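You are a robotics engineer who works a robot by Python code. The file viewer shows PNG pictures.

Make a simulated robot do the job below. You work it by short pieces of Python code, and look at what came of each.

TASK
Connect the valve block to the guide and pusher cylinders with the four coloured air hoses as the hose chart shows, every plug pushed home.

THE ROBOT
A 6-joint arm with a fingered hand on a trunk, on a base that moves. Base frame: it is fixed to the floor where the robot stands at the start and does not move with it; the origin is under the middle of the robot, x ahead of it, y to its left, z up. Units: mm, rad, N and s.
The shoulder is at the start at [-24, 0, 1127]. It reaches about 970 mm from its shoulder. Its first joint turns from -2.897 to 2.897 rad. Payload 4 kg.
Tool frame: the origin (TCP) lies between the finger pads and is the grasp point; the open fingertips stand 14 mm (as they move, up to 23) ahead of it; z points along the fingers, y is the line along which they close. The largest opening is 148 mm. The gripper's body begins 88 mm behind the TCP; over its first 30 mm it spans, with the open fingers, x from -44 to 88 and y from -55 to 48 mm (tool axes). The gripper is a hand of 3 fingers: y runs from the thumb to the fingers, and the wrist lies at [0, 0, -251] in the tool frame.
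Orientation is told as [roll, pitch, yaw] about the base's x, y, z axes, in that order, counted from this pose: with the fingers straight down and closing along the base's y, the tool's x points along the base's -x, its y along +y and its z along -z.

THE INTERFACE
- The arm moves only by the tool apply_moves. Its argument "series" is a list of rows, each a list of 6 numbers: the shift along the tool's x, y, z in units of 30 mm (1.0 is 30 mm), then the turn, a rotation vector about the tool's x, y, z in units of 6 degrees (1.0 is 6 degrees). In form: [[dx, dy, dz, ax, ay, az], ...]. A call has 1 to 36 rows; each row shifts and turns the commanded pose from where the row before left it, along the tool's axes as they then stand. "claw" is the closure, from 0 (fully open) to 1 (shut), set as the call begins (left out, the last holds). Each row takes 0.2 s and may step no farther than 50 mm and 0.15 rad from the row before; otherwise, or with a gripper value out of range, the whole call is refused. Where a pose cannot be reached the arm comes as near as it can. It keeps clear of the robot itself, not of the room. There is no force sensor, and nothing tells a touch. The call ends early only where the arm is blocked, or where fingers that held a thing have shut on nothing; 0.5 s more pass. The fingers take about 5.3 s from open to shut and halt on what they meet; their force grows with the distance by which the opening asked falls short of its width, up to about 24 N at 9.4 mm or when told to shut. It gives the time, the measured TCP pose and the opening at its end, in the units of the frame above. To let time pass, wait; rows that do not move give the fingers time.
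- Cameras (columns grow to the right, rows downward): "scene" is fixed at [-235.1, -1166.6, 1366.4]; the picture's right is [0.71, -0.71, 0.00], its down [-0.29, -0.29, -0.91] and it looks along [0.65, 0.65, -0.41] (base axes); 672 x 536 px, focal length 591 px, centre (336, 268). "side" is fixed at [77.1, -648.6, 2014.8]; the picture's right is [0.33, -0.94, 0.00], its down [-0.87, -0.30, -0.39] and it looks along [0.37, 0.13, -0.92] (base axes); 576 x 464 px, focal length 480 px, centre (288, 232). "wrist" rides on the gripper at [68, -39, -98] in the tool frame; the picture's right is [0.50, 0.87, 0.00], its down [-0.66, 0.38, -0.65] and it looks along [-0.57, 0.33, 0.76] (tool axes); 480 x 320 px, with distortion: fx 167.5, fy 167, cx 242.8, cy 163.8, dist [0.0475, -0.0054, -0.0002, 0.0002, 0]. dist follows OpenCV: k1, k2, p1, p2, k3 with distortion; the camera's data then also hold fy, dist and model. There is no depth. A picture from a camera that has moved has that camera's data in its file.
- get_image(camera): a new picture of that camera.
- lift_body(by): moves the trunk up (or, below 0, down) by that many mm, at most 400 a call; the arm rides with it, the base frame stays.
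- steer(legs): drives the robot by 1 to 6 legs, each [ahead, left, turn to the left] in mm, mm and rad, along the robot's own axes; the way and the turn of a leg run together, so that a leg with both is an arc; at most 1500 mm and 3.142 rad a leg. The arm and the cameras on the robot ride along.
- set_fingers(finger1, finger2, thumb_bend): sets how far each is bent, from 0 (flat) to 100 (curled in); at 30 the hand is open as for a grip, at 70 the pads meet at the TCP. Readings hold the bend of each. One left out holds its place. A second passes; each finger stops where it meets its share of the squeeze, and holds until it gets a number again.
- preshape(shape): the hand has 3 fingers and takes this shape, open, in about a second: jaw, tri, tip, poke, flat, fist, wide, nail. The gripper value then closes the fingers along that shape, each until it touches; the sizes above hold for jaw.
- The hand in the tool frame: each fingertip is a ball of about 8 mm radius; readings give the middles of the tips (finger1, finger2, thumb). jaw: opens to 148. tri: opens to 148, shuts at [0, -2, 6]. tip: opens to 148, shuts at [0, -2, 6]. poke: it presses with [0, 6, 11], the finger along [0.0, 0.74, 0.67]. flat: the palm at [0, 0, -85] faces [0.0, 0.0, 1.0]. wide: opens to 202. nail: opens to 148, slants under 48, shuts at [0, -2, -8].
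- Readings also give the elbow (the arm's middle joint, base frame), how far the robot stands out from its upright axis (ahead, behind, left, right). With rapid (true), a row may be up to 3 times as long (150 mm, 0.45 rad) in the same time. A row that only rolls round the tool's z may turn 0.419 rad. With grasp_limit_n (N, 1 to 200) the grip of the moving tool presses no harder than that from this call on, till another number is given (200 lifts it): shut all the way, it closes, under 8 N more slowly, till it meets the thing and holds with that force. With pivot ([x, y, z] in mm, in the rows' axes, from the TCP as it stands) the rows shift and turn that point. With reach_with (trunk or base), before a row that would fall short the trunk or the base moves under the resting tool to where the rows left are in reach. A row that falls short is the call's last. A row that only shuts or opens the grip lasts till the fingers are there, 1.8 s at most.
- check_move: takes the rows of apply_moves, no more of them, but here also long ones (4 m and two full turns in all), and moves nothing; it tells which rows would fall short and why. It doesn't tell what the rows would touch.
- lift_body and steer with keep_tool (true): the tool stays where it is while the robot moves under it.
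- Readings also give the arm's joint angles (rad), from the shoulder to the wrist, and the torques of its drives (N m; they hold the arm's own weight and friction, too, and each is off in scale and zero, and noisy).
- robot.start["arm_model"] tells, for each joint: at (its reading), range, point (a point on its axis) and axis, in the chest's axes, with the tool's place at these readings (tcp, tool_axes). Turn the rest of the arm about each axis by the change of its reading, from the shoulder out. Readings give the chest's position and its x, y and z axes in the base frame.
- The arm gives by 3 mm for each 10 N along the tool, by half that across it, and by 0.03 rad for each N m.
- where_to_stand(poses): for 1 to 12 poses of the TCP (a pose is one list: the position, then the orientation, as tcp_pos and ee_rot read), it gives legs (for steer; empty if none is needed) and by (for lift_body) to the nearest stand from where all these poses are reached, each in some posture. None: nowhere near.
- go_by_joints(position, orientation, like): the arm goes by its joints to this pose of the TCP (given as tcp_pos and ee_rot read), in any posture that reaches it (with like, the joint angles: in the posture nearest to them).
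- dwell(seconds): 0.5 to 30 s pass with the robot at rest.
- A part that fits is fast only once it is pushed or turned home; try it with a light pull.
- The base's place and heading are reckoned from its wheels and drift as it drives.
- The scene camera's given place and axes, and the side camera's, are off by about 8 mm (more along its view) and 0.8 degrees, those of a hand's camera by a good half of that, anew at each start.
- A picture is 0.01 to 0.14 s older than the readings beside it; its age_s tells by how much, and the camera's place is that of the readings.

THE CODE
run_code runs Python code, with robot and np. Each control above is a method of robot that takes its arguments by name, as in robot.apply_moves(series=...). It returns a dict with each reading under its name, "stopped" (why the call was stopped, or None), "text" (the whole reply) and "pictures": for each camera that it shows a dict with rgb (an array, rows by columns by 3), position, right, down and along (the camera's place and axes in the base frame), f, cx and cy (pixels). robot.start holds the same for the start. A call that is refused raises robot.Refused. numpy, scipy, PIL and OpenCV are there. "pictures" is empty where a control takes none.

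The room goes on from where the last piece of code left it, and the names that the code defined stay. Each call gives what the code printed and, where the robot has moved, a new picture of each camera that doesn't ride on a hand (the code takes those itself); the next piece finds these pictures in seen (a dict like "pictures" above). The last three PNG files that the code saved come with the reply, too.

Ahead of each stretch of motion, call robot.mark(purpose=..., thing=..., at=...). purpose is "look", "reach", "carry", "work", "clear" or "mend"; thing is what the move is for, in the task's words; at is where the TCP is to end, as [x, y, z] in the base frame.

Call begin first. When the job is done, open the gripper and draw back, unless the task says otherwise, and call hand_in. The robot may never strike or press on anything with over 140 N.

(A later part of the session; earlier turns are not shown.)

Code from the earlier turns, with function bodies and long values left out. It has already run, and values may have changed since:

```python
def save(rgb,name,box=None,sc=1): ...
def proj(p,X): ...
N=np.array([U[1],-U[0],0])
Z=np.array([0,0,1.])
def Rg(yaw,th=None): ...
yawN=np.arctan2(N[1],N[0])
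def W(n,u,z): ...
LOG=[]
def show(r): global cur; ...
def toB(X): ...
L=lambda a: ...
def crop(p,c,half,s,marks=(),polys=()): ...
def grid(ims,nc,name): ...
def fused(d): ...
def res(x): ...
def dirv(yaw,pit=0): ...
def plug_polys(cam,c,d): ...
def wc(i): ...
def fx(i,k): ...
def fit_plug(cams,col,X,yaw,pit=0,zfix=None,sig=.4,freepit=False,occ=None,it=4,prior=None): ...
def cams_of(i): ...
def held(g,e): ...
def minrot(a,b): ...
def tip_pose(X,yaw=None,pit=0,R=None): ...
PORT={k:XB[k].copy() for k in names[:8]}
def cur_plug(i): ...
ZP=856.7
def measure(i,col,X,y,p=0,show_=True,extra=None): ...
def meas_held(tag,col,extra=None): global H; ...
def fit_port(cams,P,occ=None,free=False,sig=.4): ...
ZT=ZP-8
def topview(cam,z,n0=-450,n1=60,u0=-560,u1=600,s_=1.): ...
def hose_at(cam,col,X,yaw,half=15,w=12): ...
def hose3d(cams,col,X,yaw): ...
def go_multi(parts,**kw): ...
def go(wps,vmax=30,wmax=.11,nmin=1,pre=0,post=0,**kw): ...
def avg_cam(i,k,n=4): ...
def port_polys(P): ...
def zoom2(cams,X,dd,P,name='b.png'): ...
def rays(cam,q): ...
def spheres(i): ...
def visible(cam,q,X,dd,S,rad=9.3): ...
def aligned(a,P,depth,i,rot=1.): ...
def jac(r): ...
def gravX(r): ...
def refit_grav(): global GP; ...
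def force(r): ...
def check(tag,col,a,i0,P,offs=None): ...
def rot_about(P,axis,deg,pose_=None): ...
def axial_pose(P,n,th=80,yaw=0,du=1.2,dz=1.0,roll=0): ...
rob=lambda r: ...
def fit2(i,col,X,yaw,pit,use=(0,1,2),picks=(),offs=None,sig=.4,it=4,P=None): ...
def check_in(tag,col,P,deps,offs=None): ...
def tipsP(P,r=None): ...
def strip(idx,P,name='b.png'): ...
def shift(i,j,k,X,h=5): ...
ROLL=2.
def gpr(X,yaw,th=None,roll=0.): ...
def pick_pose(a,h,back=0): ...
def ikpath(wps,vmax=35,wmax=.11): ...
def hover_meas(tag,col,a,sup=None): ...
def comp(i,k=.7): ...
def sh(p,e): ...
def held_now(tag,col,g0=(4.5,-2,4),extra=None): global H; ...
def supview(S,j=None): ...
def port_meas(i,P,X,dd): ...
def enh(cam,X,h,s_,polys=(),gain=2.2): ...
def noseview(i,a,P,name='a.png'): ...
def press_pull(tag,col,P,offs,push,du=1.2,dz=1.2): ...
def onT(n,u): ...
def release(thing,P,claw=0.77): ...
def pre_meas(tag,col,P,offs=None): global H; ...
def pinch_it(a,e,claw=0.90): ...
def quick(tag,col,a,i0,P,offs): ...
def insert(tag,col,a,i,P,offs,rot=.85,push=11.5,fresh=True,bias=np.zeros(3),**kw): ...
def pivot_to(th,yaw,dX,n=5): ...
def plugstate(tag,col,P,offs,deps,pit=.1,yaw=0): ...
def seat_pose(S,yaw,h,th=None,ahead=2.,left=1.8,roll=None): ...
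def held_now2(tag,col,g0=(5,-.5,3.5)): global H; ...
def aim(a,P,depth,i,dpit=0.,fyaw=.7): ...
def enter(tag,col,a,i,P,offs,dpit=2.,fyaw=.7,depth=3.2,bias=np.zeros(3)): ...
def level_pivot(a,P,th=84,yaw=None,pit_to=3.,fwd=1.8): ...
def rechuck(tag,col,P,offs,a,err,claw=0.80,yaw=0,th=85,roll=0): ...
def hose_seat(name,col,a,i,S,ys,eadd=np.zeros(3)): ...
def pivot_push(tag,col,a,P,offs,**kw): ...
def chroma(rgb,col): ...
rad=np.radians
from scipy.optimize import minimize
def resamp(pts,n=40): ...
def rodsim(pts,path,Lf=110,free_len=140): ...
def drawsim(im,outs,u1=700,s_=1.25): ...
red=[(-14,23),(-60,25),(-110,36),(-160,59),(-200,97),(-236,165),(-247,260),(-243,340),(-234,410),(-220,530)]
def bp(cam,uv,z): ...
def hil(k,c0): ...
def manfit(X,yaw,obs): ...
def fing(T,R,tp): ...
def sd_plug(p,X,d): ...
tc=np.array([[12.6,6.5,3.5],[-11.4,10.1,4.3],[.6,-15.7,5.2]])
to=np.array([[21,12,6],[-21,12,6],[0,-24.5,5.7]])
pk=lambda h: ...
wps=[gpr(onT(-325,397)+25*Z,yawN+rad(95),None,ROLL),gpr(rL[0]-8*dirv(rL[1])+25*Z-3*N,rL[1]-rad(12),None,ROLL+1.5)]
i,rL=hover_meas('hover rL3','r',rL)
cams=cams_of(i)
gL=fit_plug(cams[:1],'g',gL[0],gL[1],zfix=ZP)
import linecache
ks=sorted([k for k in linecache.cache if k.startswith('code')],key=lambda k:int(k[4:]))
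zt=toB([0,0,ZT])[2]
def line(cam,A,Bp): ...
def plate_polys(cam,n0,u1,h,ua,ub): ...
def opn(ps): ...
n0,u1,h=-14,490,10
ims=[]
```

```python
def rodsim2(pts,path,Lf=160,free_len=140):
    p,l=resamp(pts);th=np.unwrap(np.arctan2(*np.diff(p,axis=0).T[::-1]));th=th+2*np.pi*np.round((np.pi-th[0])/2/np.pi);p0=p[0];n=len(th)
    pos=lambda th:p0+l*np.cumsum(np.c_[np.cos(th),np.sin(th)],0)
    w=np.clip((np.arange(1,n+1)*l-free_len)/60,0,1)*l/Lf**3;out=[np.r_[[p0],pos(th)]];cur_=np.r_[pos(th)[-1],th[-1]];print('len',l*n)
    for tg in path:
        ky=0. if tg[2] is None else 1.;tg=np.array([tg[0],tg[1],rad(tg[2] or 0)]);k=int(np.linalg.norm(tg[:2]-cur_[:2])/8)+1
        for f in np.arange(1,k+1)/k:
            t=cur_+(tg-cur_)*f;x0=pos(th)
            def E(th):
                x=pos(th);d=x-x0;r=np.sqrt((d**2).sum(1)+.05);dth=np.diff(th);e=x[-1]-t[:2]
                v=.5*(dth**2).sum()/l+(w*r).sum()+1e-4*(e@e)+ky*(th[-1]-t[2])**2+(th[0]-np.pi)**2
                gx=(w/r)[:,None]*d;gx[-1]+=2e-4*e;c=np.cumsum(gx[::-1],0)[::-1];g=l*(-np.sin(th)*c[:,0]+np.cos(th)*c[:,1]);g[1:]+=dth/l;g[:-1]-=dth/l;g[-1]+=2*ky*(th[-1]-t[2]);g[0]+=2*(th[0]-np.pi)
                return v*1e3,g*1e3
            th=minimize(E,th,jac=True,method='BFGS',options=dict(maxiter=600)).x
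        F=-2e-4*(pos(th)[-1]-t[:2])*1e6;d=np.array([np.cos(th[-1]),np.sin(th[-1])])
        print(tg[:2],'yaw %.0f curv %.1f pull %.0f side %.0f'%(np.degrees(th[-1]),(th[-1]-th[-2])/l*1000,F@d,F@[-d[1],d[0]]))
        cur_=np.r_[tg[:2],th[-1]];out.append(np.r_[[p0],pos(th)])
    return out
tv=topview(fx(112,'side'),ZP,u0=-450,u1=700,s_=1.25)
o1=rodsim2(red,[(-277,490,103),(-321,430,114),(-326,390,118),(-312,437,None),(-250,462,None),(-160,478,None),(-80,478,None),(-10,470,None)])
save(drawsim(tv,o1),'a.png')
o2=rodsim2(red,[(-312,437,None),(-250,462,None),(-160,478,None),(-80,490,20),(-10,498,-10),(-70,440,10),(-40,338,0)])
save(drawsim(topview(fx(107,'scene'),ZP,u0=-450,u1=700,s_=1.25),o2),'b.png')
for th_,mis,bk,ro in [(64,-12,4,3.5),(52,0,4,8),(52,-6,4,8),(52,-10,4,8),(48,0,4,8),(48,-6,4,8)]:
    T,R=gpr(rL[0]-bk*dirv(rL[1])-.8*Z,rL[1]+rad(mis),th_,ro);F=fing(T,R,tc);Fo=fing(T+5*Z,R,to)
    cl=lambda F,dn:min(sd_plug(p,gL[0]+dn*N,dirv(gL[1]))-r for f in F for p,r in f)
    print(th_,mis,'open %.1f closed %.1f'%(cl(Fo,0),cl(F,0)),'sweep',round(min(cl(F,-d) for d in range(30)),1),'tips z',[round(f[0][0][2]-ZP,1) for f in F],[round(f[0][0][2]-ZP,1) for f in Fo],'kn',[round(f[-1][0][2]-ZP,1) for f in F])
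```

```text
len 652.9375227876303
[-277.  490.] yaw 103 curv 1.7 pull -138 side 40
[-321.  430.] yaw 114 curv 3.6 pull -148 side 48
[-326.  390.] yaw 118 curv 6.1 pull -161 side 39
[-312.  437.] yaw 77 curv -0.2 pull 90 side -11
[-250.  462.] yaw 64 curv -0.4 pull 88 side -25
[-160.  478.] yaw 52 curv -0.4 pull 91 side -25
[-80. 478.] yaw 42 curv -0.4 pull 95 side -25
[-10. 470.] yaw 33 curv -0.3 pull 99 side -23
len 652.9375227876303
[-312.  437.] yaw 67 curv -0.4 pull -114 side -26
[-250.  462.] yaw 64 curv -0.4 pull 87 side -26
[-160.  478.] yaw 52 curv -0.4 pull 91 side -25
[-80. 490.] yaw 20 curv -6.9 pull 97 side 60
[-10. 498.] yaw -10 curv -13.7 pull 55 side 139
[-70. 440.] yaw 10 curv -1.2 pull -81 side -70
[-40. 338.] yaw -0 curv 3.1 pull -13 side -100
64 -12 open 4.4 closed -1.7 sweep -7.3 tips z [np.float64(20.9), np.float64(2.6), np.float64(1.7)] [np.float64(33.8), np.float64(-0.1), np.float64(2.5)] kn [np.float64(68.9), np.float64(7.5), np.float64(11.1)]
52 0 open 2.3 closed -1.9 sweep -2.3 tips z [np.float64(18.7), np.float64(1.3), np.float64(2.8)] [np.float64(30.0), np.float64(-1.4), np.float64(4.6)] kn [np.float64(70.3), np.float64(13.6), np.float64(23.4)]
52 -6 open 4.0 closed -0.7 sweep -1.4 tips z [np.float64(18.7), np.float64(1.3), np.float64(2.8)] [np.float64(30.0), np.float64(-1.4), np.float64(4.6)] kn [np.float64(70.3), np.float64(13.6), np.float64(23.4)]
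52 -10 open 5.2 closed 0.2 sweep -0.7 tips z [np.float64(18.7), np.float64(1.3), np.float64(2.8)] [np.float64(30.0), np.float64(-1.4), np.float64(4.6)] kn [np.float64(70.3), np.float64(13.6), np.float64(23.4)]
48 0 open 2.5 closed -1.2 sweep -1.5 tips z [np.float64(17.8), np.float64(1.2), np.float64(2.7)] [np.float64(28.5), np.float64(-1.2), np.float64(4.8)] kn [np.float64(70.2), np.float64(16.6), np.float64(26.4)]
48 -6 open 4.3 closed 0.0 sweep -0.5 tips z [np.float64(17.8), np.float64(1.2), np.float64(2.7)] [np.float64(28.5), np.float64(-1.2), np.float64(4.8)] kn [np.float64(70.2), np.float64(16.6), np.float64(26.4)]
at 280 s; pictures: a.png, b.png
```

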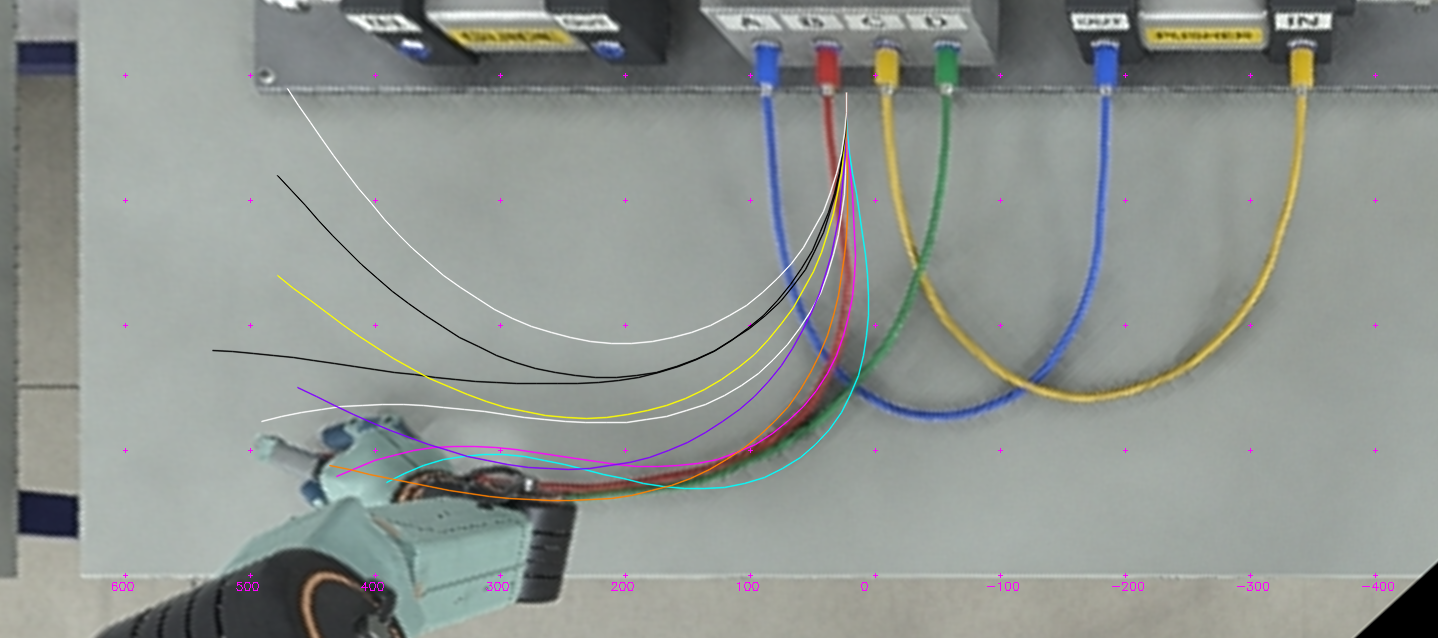

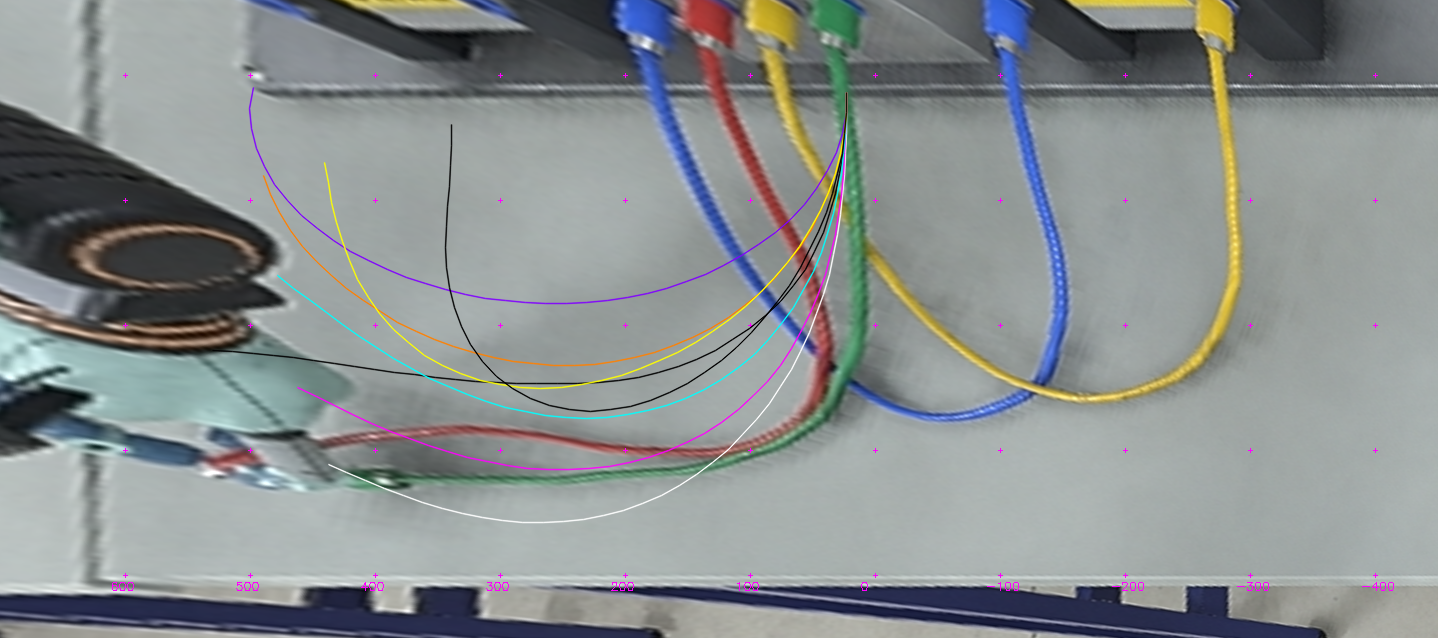

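```python
e=comp(i,.9)
pk=lambda h,ro:sh(gpr(rL[0]-4.8*dirv(rL[1])+h*Z,rL[1]-rad(6),52,ro),e)
robot.mark(purpose='mend',thing='red hose plug',at=L(pk(-.8,7.5)[0]))
go([pk(7.0,6)],nmin=4);print(force(cur))
go([pk(-1.0,7.5)],nmin=4,post=2,claw=0.895,grasp_limit_n=4);print(force(cur))
i,a=held_now2('pinch rL3','r',g0=(4,0,1))
```

```text
t 281.4 tcp [494.0, -7.5, 874.2] [0.459, 0.819, -1.537] stop None 
 bend [61.0, 61.0, 61.0] [[21.2, 12.1, 6.5], [-21.1, 11.8, 5.6], [-0.4, -25.4, 6.4]] 
 q [-0.435, 0.747, 0.0, 1.939, -1.262, -0.714, 1.566] tq [-1.02, -19.65, 0.15, -3.51, 0.32, -0.69, 0.09]
 rows 4 w 32.0 err(bench) [ 1.75 -0.08  0.13] [-0.01 -0.08 -0.17]
[ 0.32  0.43 -1.49]
t 282.6 tcp [495.3, -4.9, 867.3] [0.429, 0.83, -1.561] stop None 
 bend [68.0, 67.0, 64.0] [[11.8, 6.2, 3.8], [-10.7, 9.2, 5.3], [0.6, -17.3, 5.0]] 
 q [-0.433, 0.764, 0.0, 1.923, -1.283, -0.717, 1.595] tq [-0.37, -18.93, 0.27, -3.25, 0.28, 0.06, 0.03]
 rows 6 w 18.9 err(bench) [1.62 2.88 1.26] [-0.27 -0.21 -0.28]
[ 1.31 -0.49 -4.21]
snap 113 pinch rL3
fused-cmd [1.51 1.93 1.51] tips G [[7.7, 0.5, 20.8], [1.2, -13.3, 4.0], [-0.6, 15.3, 1.0]]
plug [500.75  -0.65 850.05] [-308.02  440.21  -60.99] yaw 82.68445425539014 pit -4.166325086357841 off [-0.  0.  0.  0.  0.  0.] [31, 0, 0]
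fit2 c [-312.66  436.33  -54.12] tip [-309.8   462.68  -54.09] yaw 83.8 pit 0.1 sd [1.33 2.29] off [ 0.03  0.01 -0.   -0.   -0.   -0.  ] [43, 17, 0, 0] cost 6
in G [3.48 0.59 0.59] yaw 7.0 pit 11.3 tip [29.27  3.75  5.8 ]
tips along,left,up [[8.1, -3.4, 18.7], [-3.2, -14.0, 2.1], [-2.1, 14.8, 3.1]] z-ZP [19.   2.3  3.4] 0.2
at 283 s; pictures: scene, side, a.png, b.png
```

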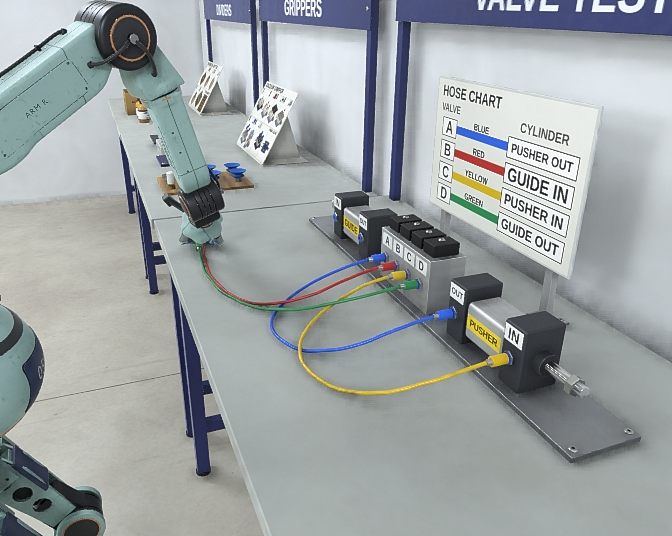

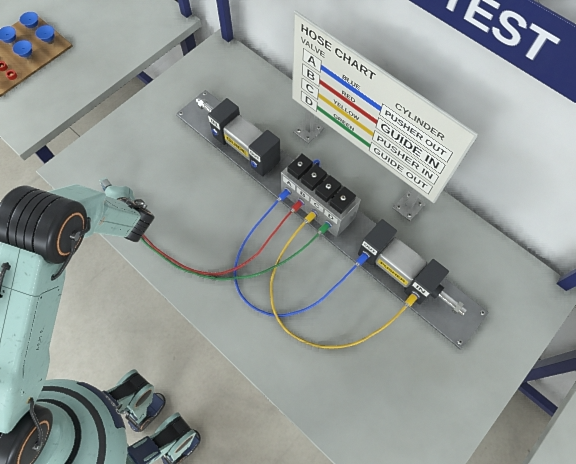

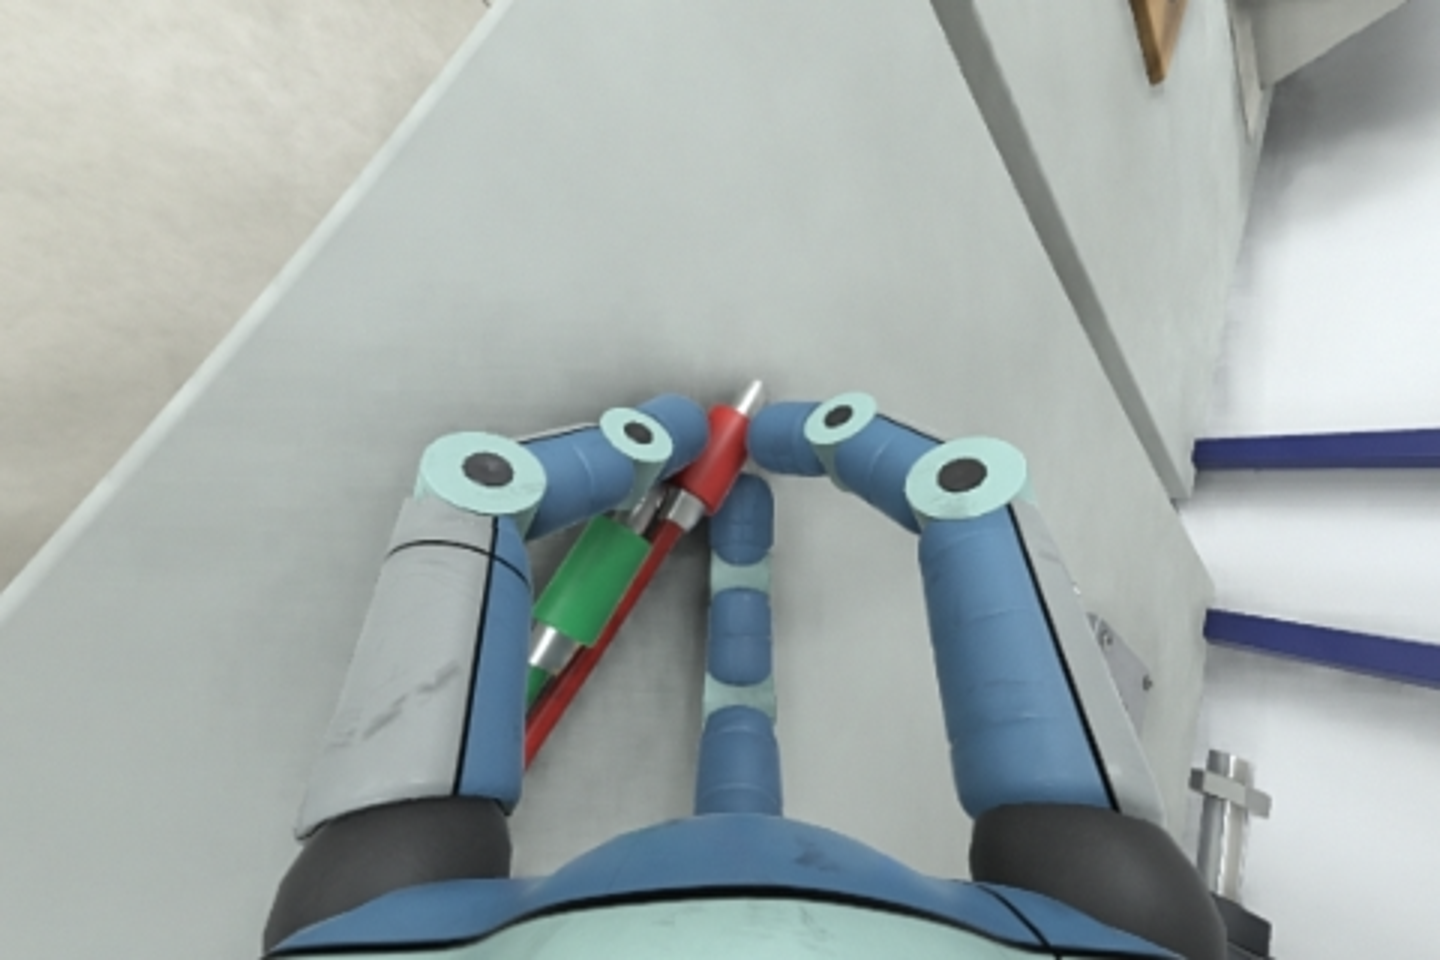

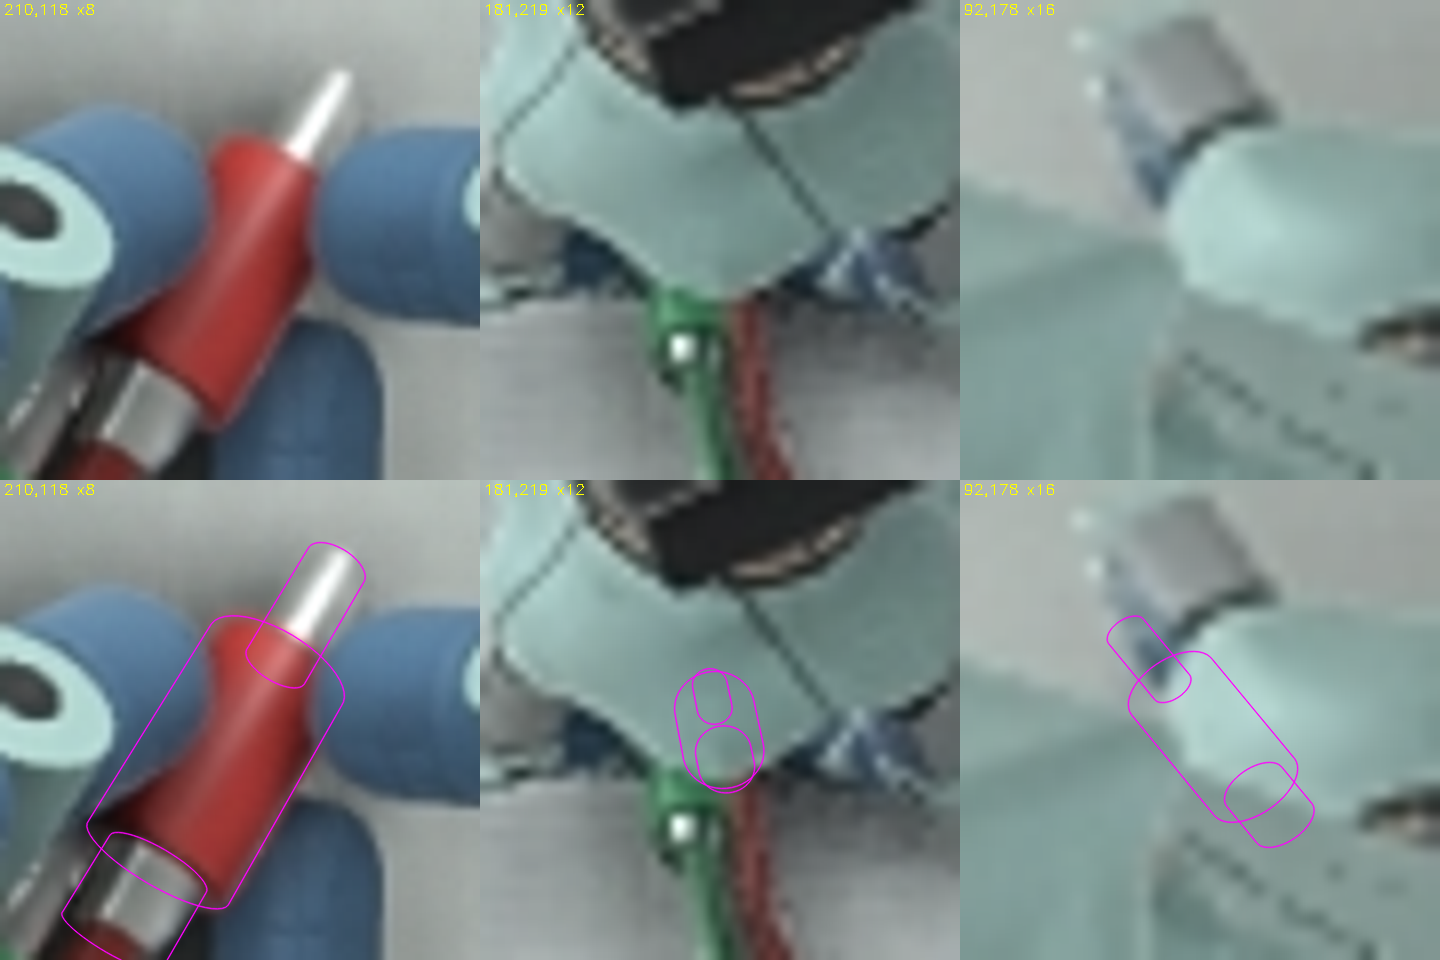

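```python
wps1=[gpr(onT(-307,435)+3.5*Z,yawN+rad(76),52,7)]
wps=[gpr(onT(-250,455)+3*Z,yawN+rad(62),55,5),gpr(onT(-160,461)+2.5*Z,yawN+rad(52),56,4),gpr(onT(-48,446)+2.5*Z,yawN+rad(48),56,3)]
ikpath(wps1+wps+[gpr(onT(-12,452)+4*Z,yawN+rad(53),56,-10)])
robot.mark(purpose='carry',thing='red hose plug',at=L(gpr(onT(-12,452)+4*Z,yawN+rad(53),56,-10)[0]))
go_multi([(wps1,8,.1,2),(wps,28,.1,1)]);print(force(cur))
i,a=held_now2('before plate','r',g0=(4,0,0))
cams=cams_of(i)
n0,u1,h=-12,500,8
grid([crop(cams[0],proj(cams[0],W(-12,460,zt+5)),90,4,(),opn(plate_polys(cams[0],n0,u1,h,400,600)) if pl else ()) for pl in (0,1)],2,'c.png')
```

```text
rows 14 err 0.0 min [-0.49  0.76  0.    1.04 -1.31 -0.71  1.44] max [-0.4   1.13  0.    1.91 -0.77 -0.31  1.95] step [0.03 0.06 0.   0.15 0.16 0.06 0.17]
t 286.1 tcp [743.0, -101.7, 871.2] [0.583, 0.835, -1.96] stop None 
 bend [69.0, 66.0, 65.0] [[11.8, 6.2, 3.8], [-13.7, 7.9, 5.7], [0.0, -17.6, 5.4]] 
 q [-0.398, 1.061, 0.0, 1.197, -1.197, -0.379, 1.963] tq [-1.41, -26.28, 0.19, -6.7, 0.37, -0.68, 0.05]
 rows 15 w 16.9 err(bench) [ 2.03 -0.29  1.36] [-0.16  0.01 -0.16]
[ 0.76  0.42 -0.57]
snap 114 before plate
fused-cmd [ 2.19 -0.38  0.55] tips G [[7.7, 0.5, 20.8], [0.1, -13.7, 0.9], [-0.5, 15.2, 0.3]]
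plug [747.02 -99.72 856.75] [-42.71 448.73 -54.29] yaw 47.458282074594976 pit -4.216832499587014 off [-0. -0.  0.  0.  0.  0.] [35, 0, 0]
fit2 c [-42.7  448.57 -54.34] tip [-26.27 469.33 -53.21] yaw 51.6 pit 2.4 sd [1.51 2.28] off [ 0.01  0.02 -0.    0.   -0.    0.  ] [46, 16, 0, 0] cost 4
in G [ 4.67 -0.48 -2.39] yaw 4.0 pit 10.3 tip [30.68  1.33  2.34]
tips along,left,up [[7.2, -0.6, 22.3], [-4.8, -13.1, 3.4], [-3.6, 15.8, 4.3]] z-ZP [22.6  3.2  4.2] 0.0
at 286 s; pictures: scene, side, a.png, b.png, c.png
```

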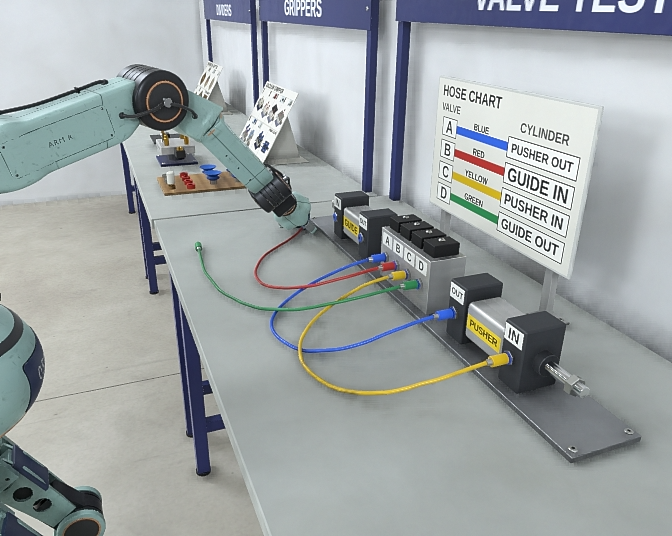

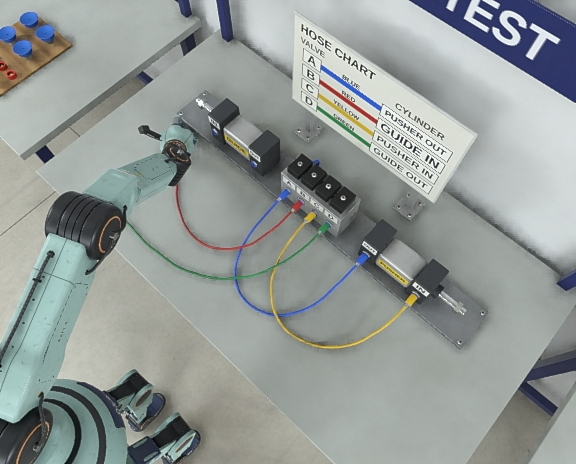

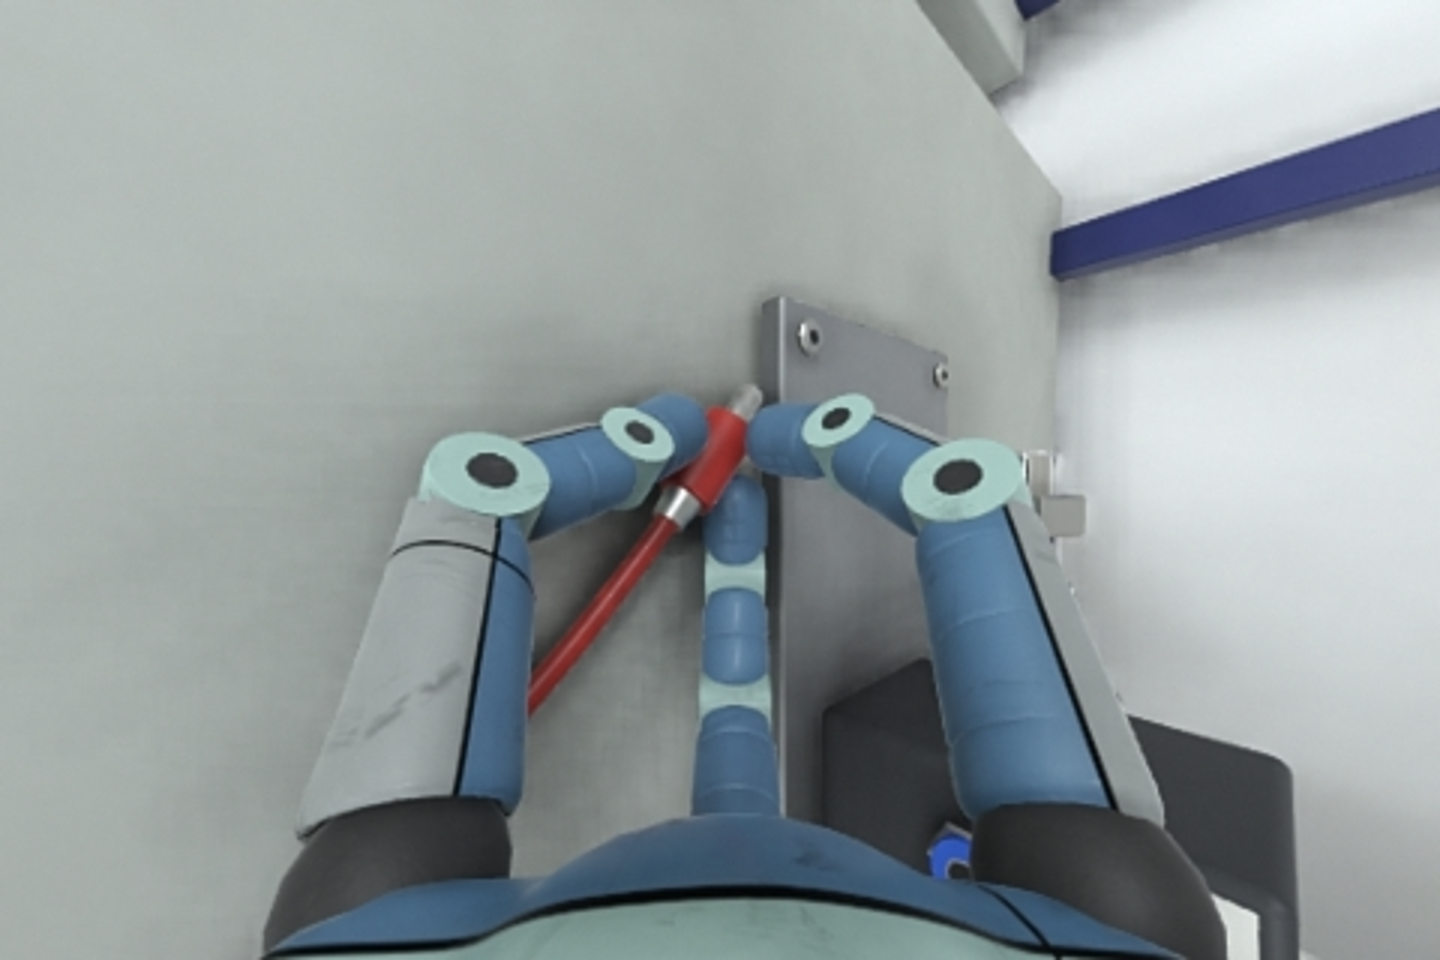

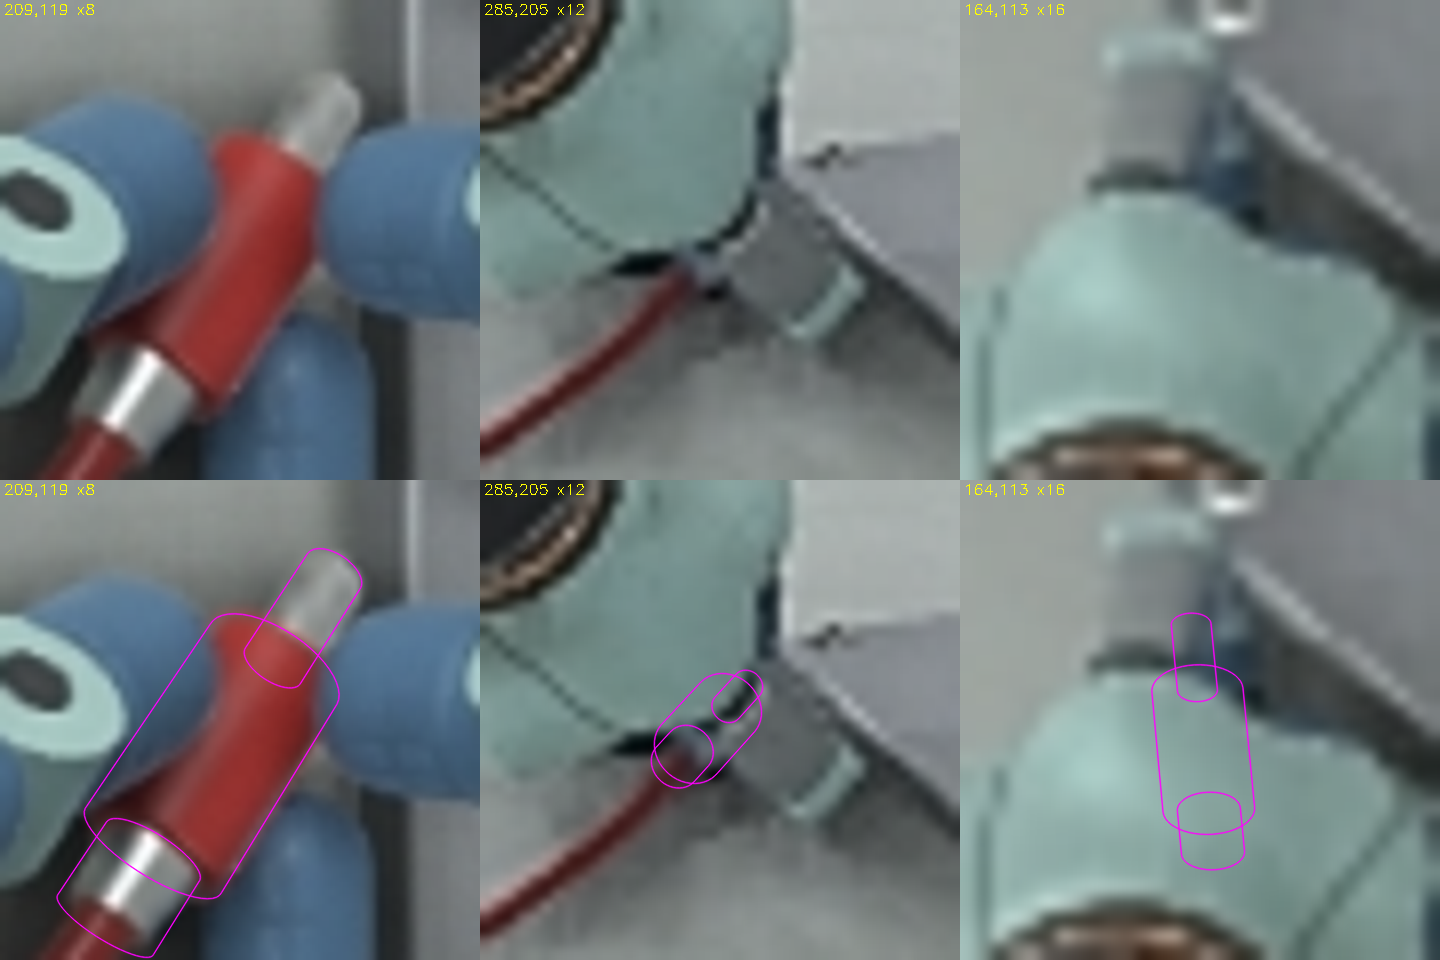

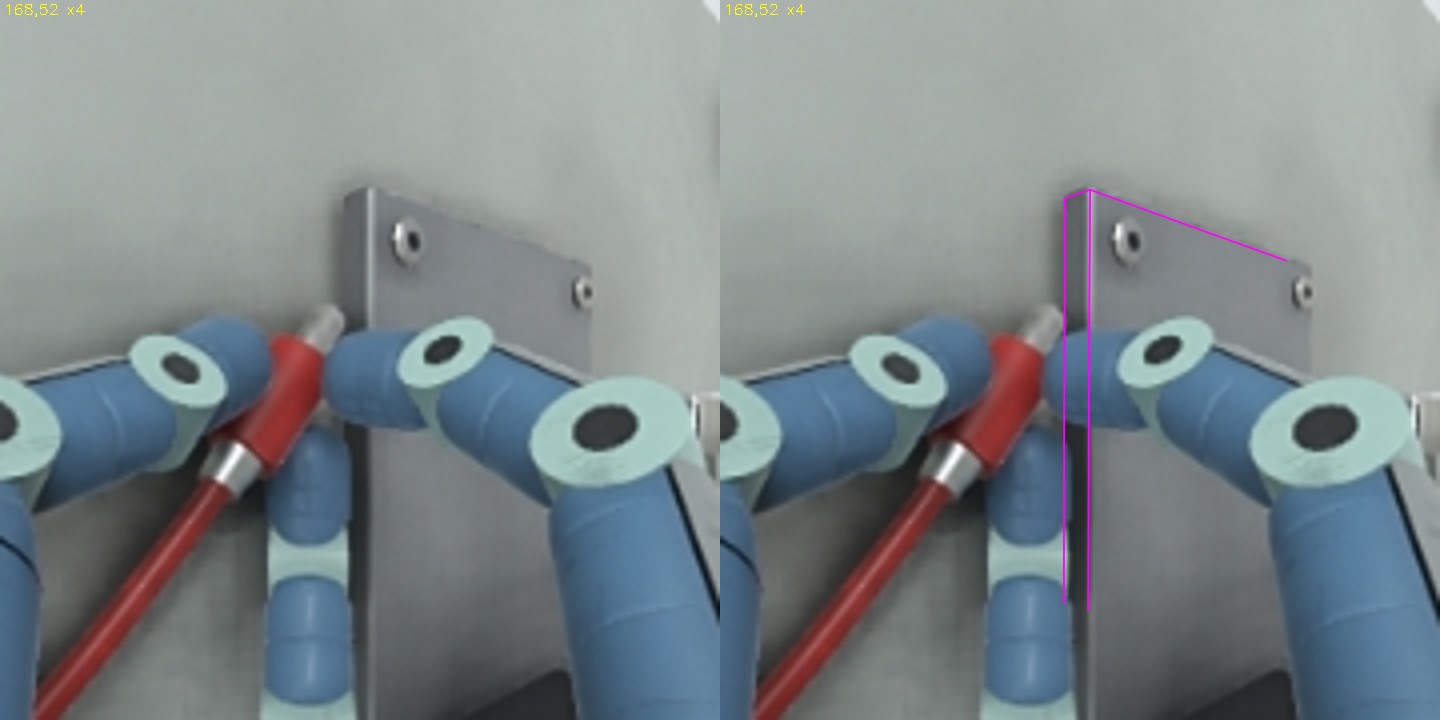

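```python
tg=gpr(onT(-13.4,453)+1.8*Z,yawN+rad(54),57,-11)
robot.mark(purpose='carry',thing='red hose plug',at=L(tg[0]))
go_multi([([gpr(onT(-46,446.5)-1.0*Z,yawN+rad(49),56,3)],30,.11,2),
          ([gpr(onT(-40,448)+11*Z,yawN+rad(51),56,0),gpr(onT(-13.6,453)+13*Z,yawN+rad(54),57,-8)],14,.11,4),([tg],30,.11,3)]);print(force(cur))
i,a=held_now2('on plate','r',g0=(4.5,-.5,2))
```

```text
t 288.1 tcp [777.4, -108.4, 872.9] [0.829, 0.668, -1.685] stop None 
 bend [68.0, 67.0, 65.0] [[12.4, 6.8, 4.8], [-11.0, 8.8, 4.3], [-0.3, -15.6, 6.1]] 
 q [-0.401, 1.14, 0.0, 1.035, -1.244, -0.333, 1.773] tq [-1.21, -21.94, 0.19, -4.84, -0.06, 0.08, 0.14]
 rows 9 w 17.0 err(bench) [ 3.78 -0.98  3.95] [ 0.2  -0.2  -0.14]
[ 2.12  1.56 -7.08]
snap 115 on plate
fused-cmd [ 3.24 -1.16  3.97] tips G [[9.0, 0.3, 21.1], [0.1, -13.1, 4.0], [0.4, 13.4, 0.6]]
plug [ 786.14 -108.2   864.23] [ -3.49 456.72 -46.81] yaw 52.51792400569509 pit -2.8997220710899634 off [-0.  0.  0.  0.  0.  0.] [32, 0, 0]
fit2 c [ -7.07 455.95 -44.58] tip [  7.78 477.88 -43.75] yaw 55.9 pit 1.8 sd [1.19 0.95] off [ 0.02 -0.03  0.    0.   -0.   -0.  ] [44, 23, 0, 0] cost 8
in G [ 4.61 -0.81  4.47] yaw 1.7 pit 9.0 tip [30.78 -0.03  8.6 ]
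tips along,left,up [[6.9, 4.0, 15.3], [-4.9, -11.9, 2.6], [-4.3, 13.4, -5.9]] z-ZP [25.3 12.2  3.8] 9.8
at 288 s; pictures: scene, side, a.png, b.png
```

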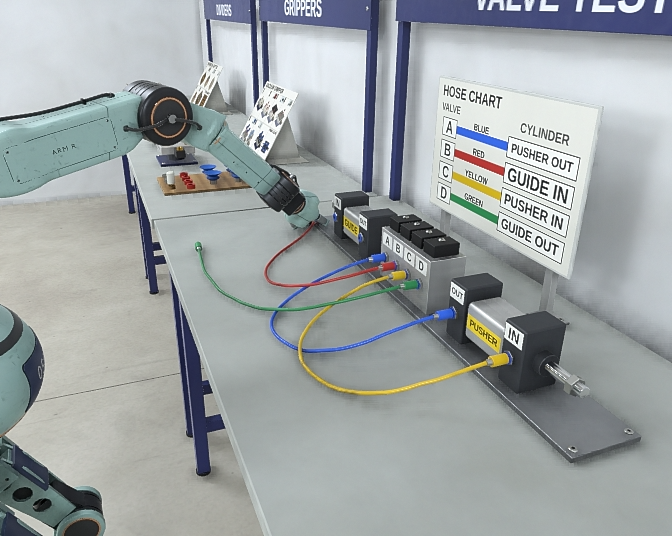

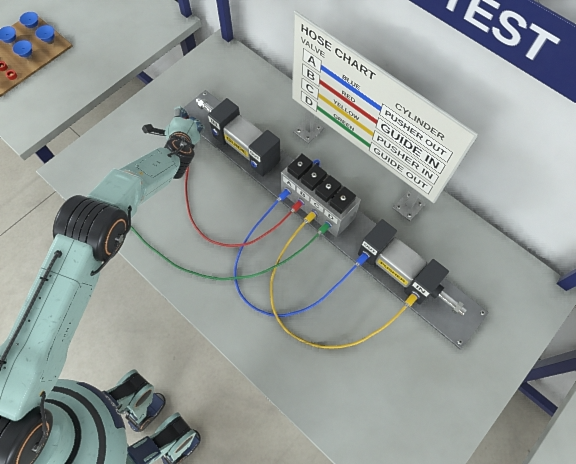

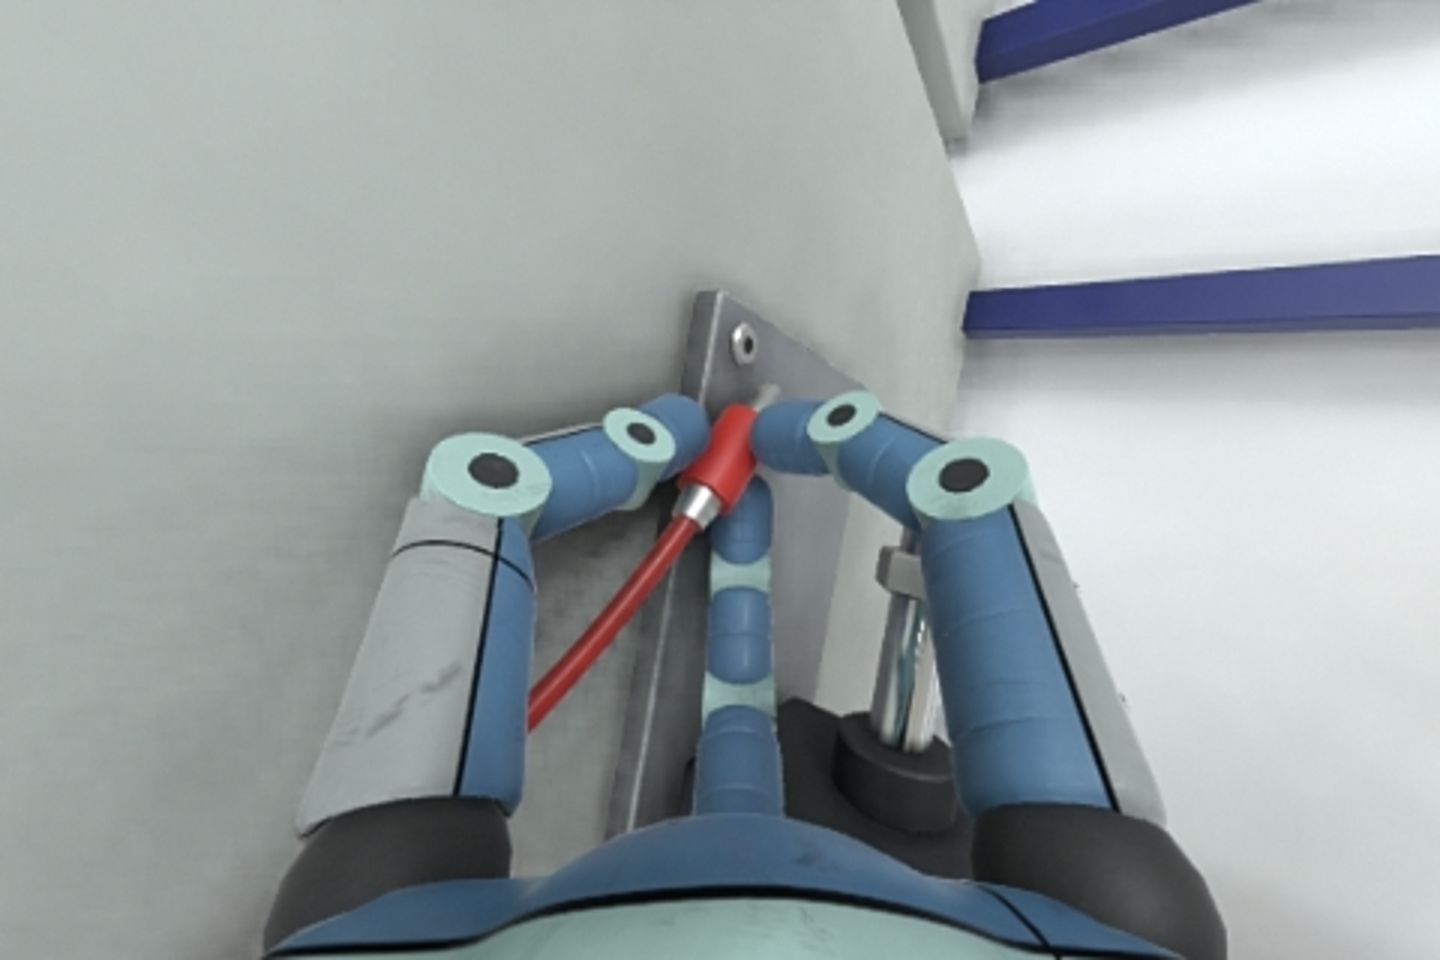

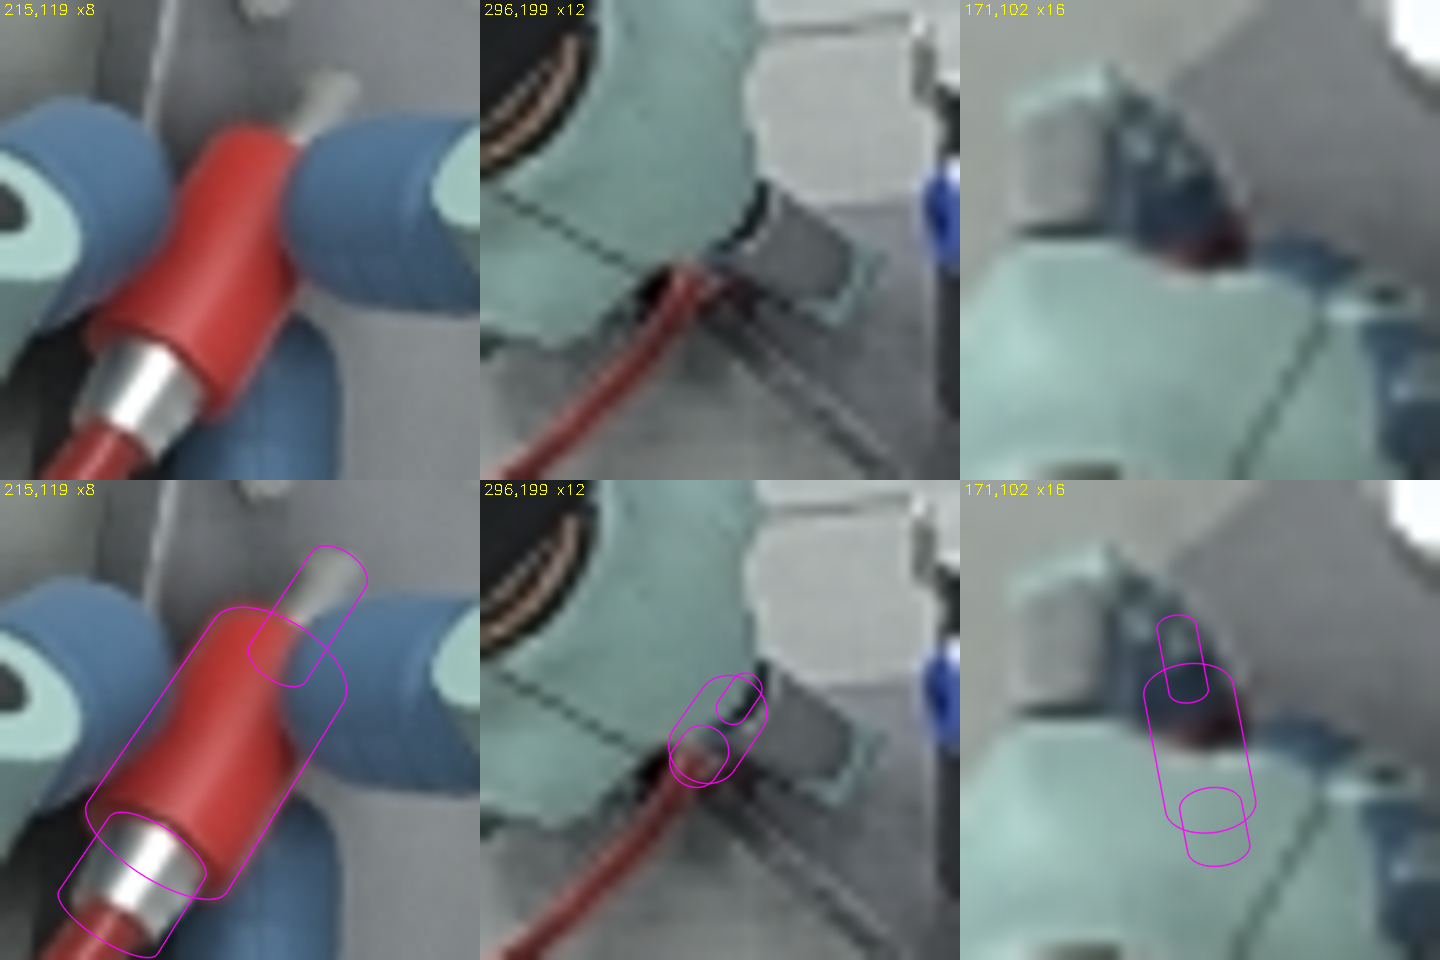

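```python
P=W(-1.6,338,-.4);print(toB(PORT['GI']))
H=held(np.array([4.8,-1.2,4.2]),dirv(rad(1),rad(8)))
e=W(1.5,0,1)-W(0,0,0)
wps=[gpr(onT(-24,449)+20*Z,yawN+rad(50),61,-6),
     gpr(onT(-54,414)+37*Z,yawN+rad(29),67,-2),
     gpr(onT(-60,362)+45*Z,yawN+rad(8),69,0),
     sh(tip_pose(P-8*N,R=Rg(yawN-rad(0),rad(68))),e)]
ikpath(wps)
robot.mark(purpose='carry',thing='red hose plug',at=L(wps[-1][0]))
go(wps,vmax=24,wmax=.11)
i,a,Pq=pre_meas('pre GI','r',P,None)
```

```text
[ -1.21 338.14  -0.59]
rows 12 err 0.0 min [-0.55  0.92  0.    1.09 -1.13 -0.78  0.55] max [-0.4   1.12  0.    1.59  0.82 -0.36  1.69] step [0.03 0.04 0.   0.1  0.31 0.09 0.23]
t 290.9 tcp [703.2, -200.4, 910.0] [0.888, 0.934, -2.564] stop None 
 bend [68.0, 66.0, 65.0] [[10.3, 5.6, 3.8], [-12.2, 8.2, 5.7], [-0.3, -15.6, 6.1]] 
 q [-0.546, 0.963, 0.0, 1.489, 0.822, -0.77, 0.546] tq [-1.4, -24.37, 0.18, -5.8, -0.29, -1.16, 0.0]
 rows 12 w 16.4 err(bench) [ 1.52  0.18 -0.01] [ 0.14  0.04 -0.03]
snap 116 pre GI
fused-cmd [ 1.89  0.2  -0.64] tips G [[7.0, 0.3, 19.4], [0.8, -13.2, 2.2], [0.4, 13.4, 0.6]]
plug [ 709.9  -204.8   902.28] [-34.36 337.59  -8.76] yaw 4.4595095548762025 pit 12.97262634709762 off [ 0.05  0.01  0.05  0.25 -0.17 -0.13] [29, 5, 1]
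port [ 739.53 -216.34  910.7 ] [ -2.59 338.97  -0.34] [9.2 4.5 2.3] off [ 0.04  0.03 -0.31 -0.01 -0.21 -0.3 ] [(71, 28), (21, 6), (20, 2)]
fit2 c [-35.09 337.96  -8.23] tip [ -9.33 339.85  -2.29] yaw 4.2 pit 13.0 sd [0.8 0.9] off [ 0.2   0.06 -0.16  0.15 -0.11 -0.23] [39, 23, 8, 5] cost 8
in G [ 4.8  -0.99  3.53] yaw 4.2 pit 9.1 tip [30.9   0.94  7.71]
tip-port [-6.74  0.88 -1.95]
at 291 s; pictures: scene, side, a.png, b.png, c.png
```

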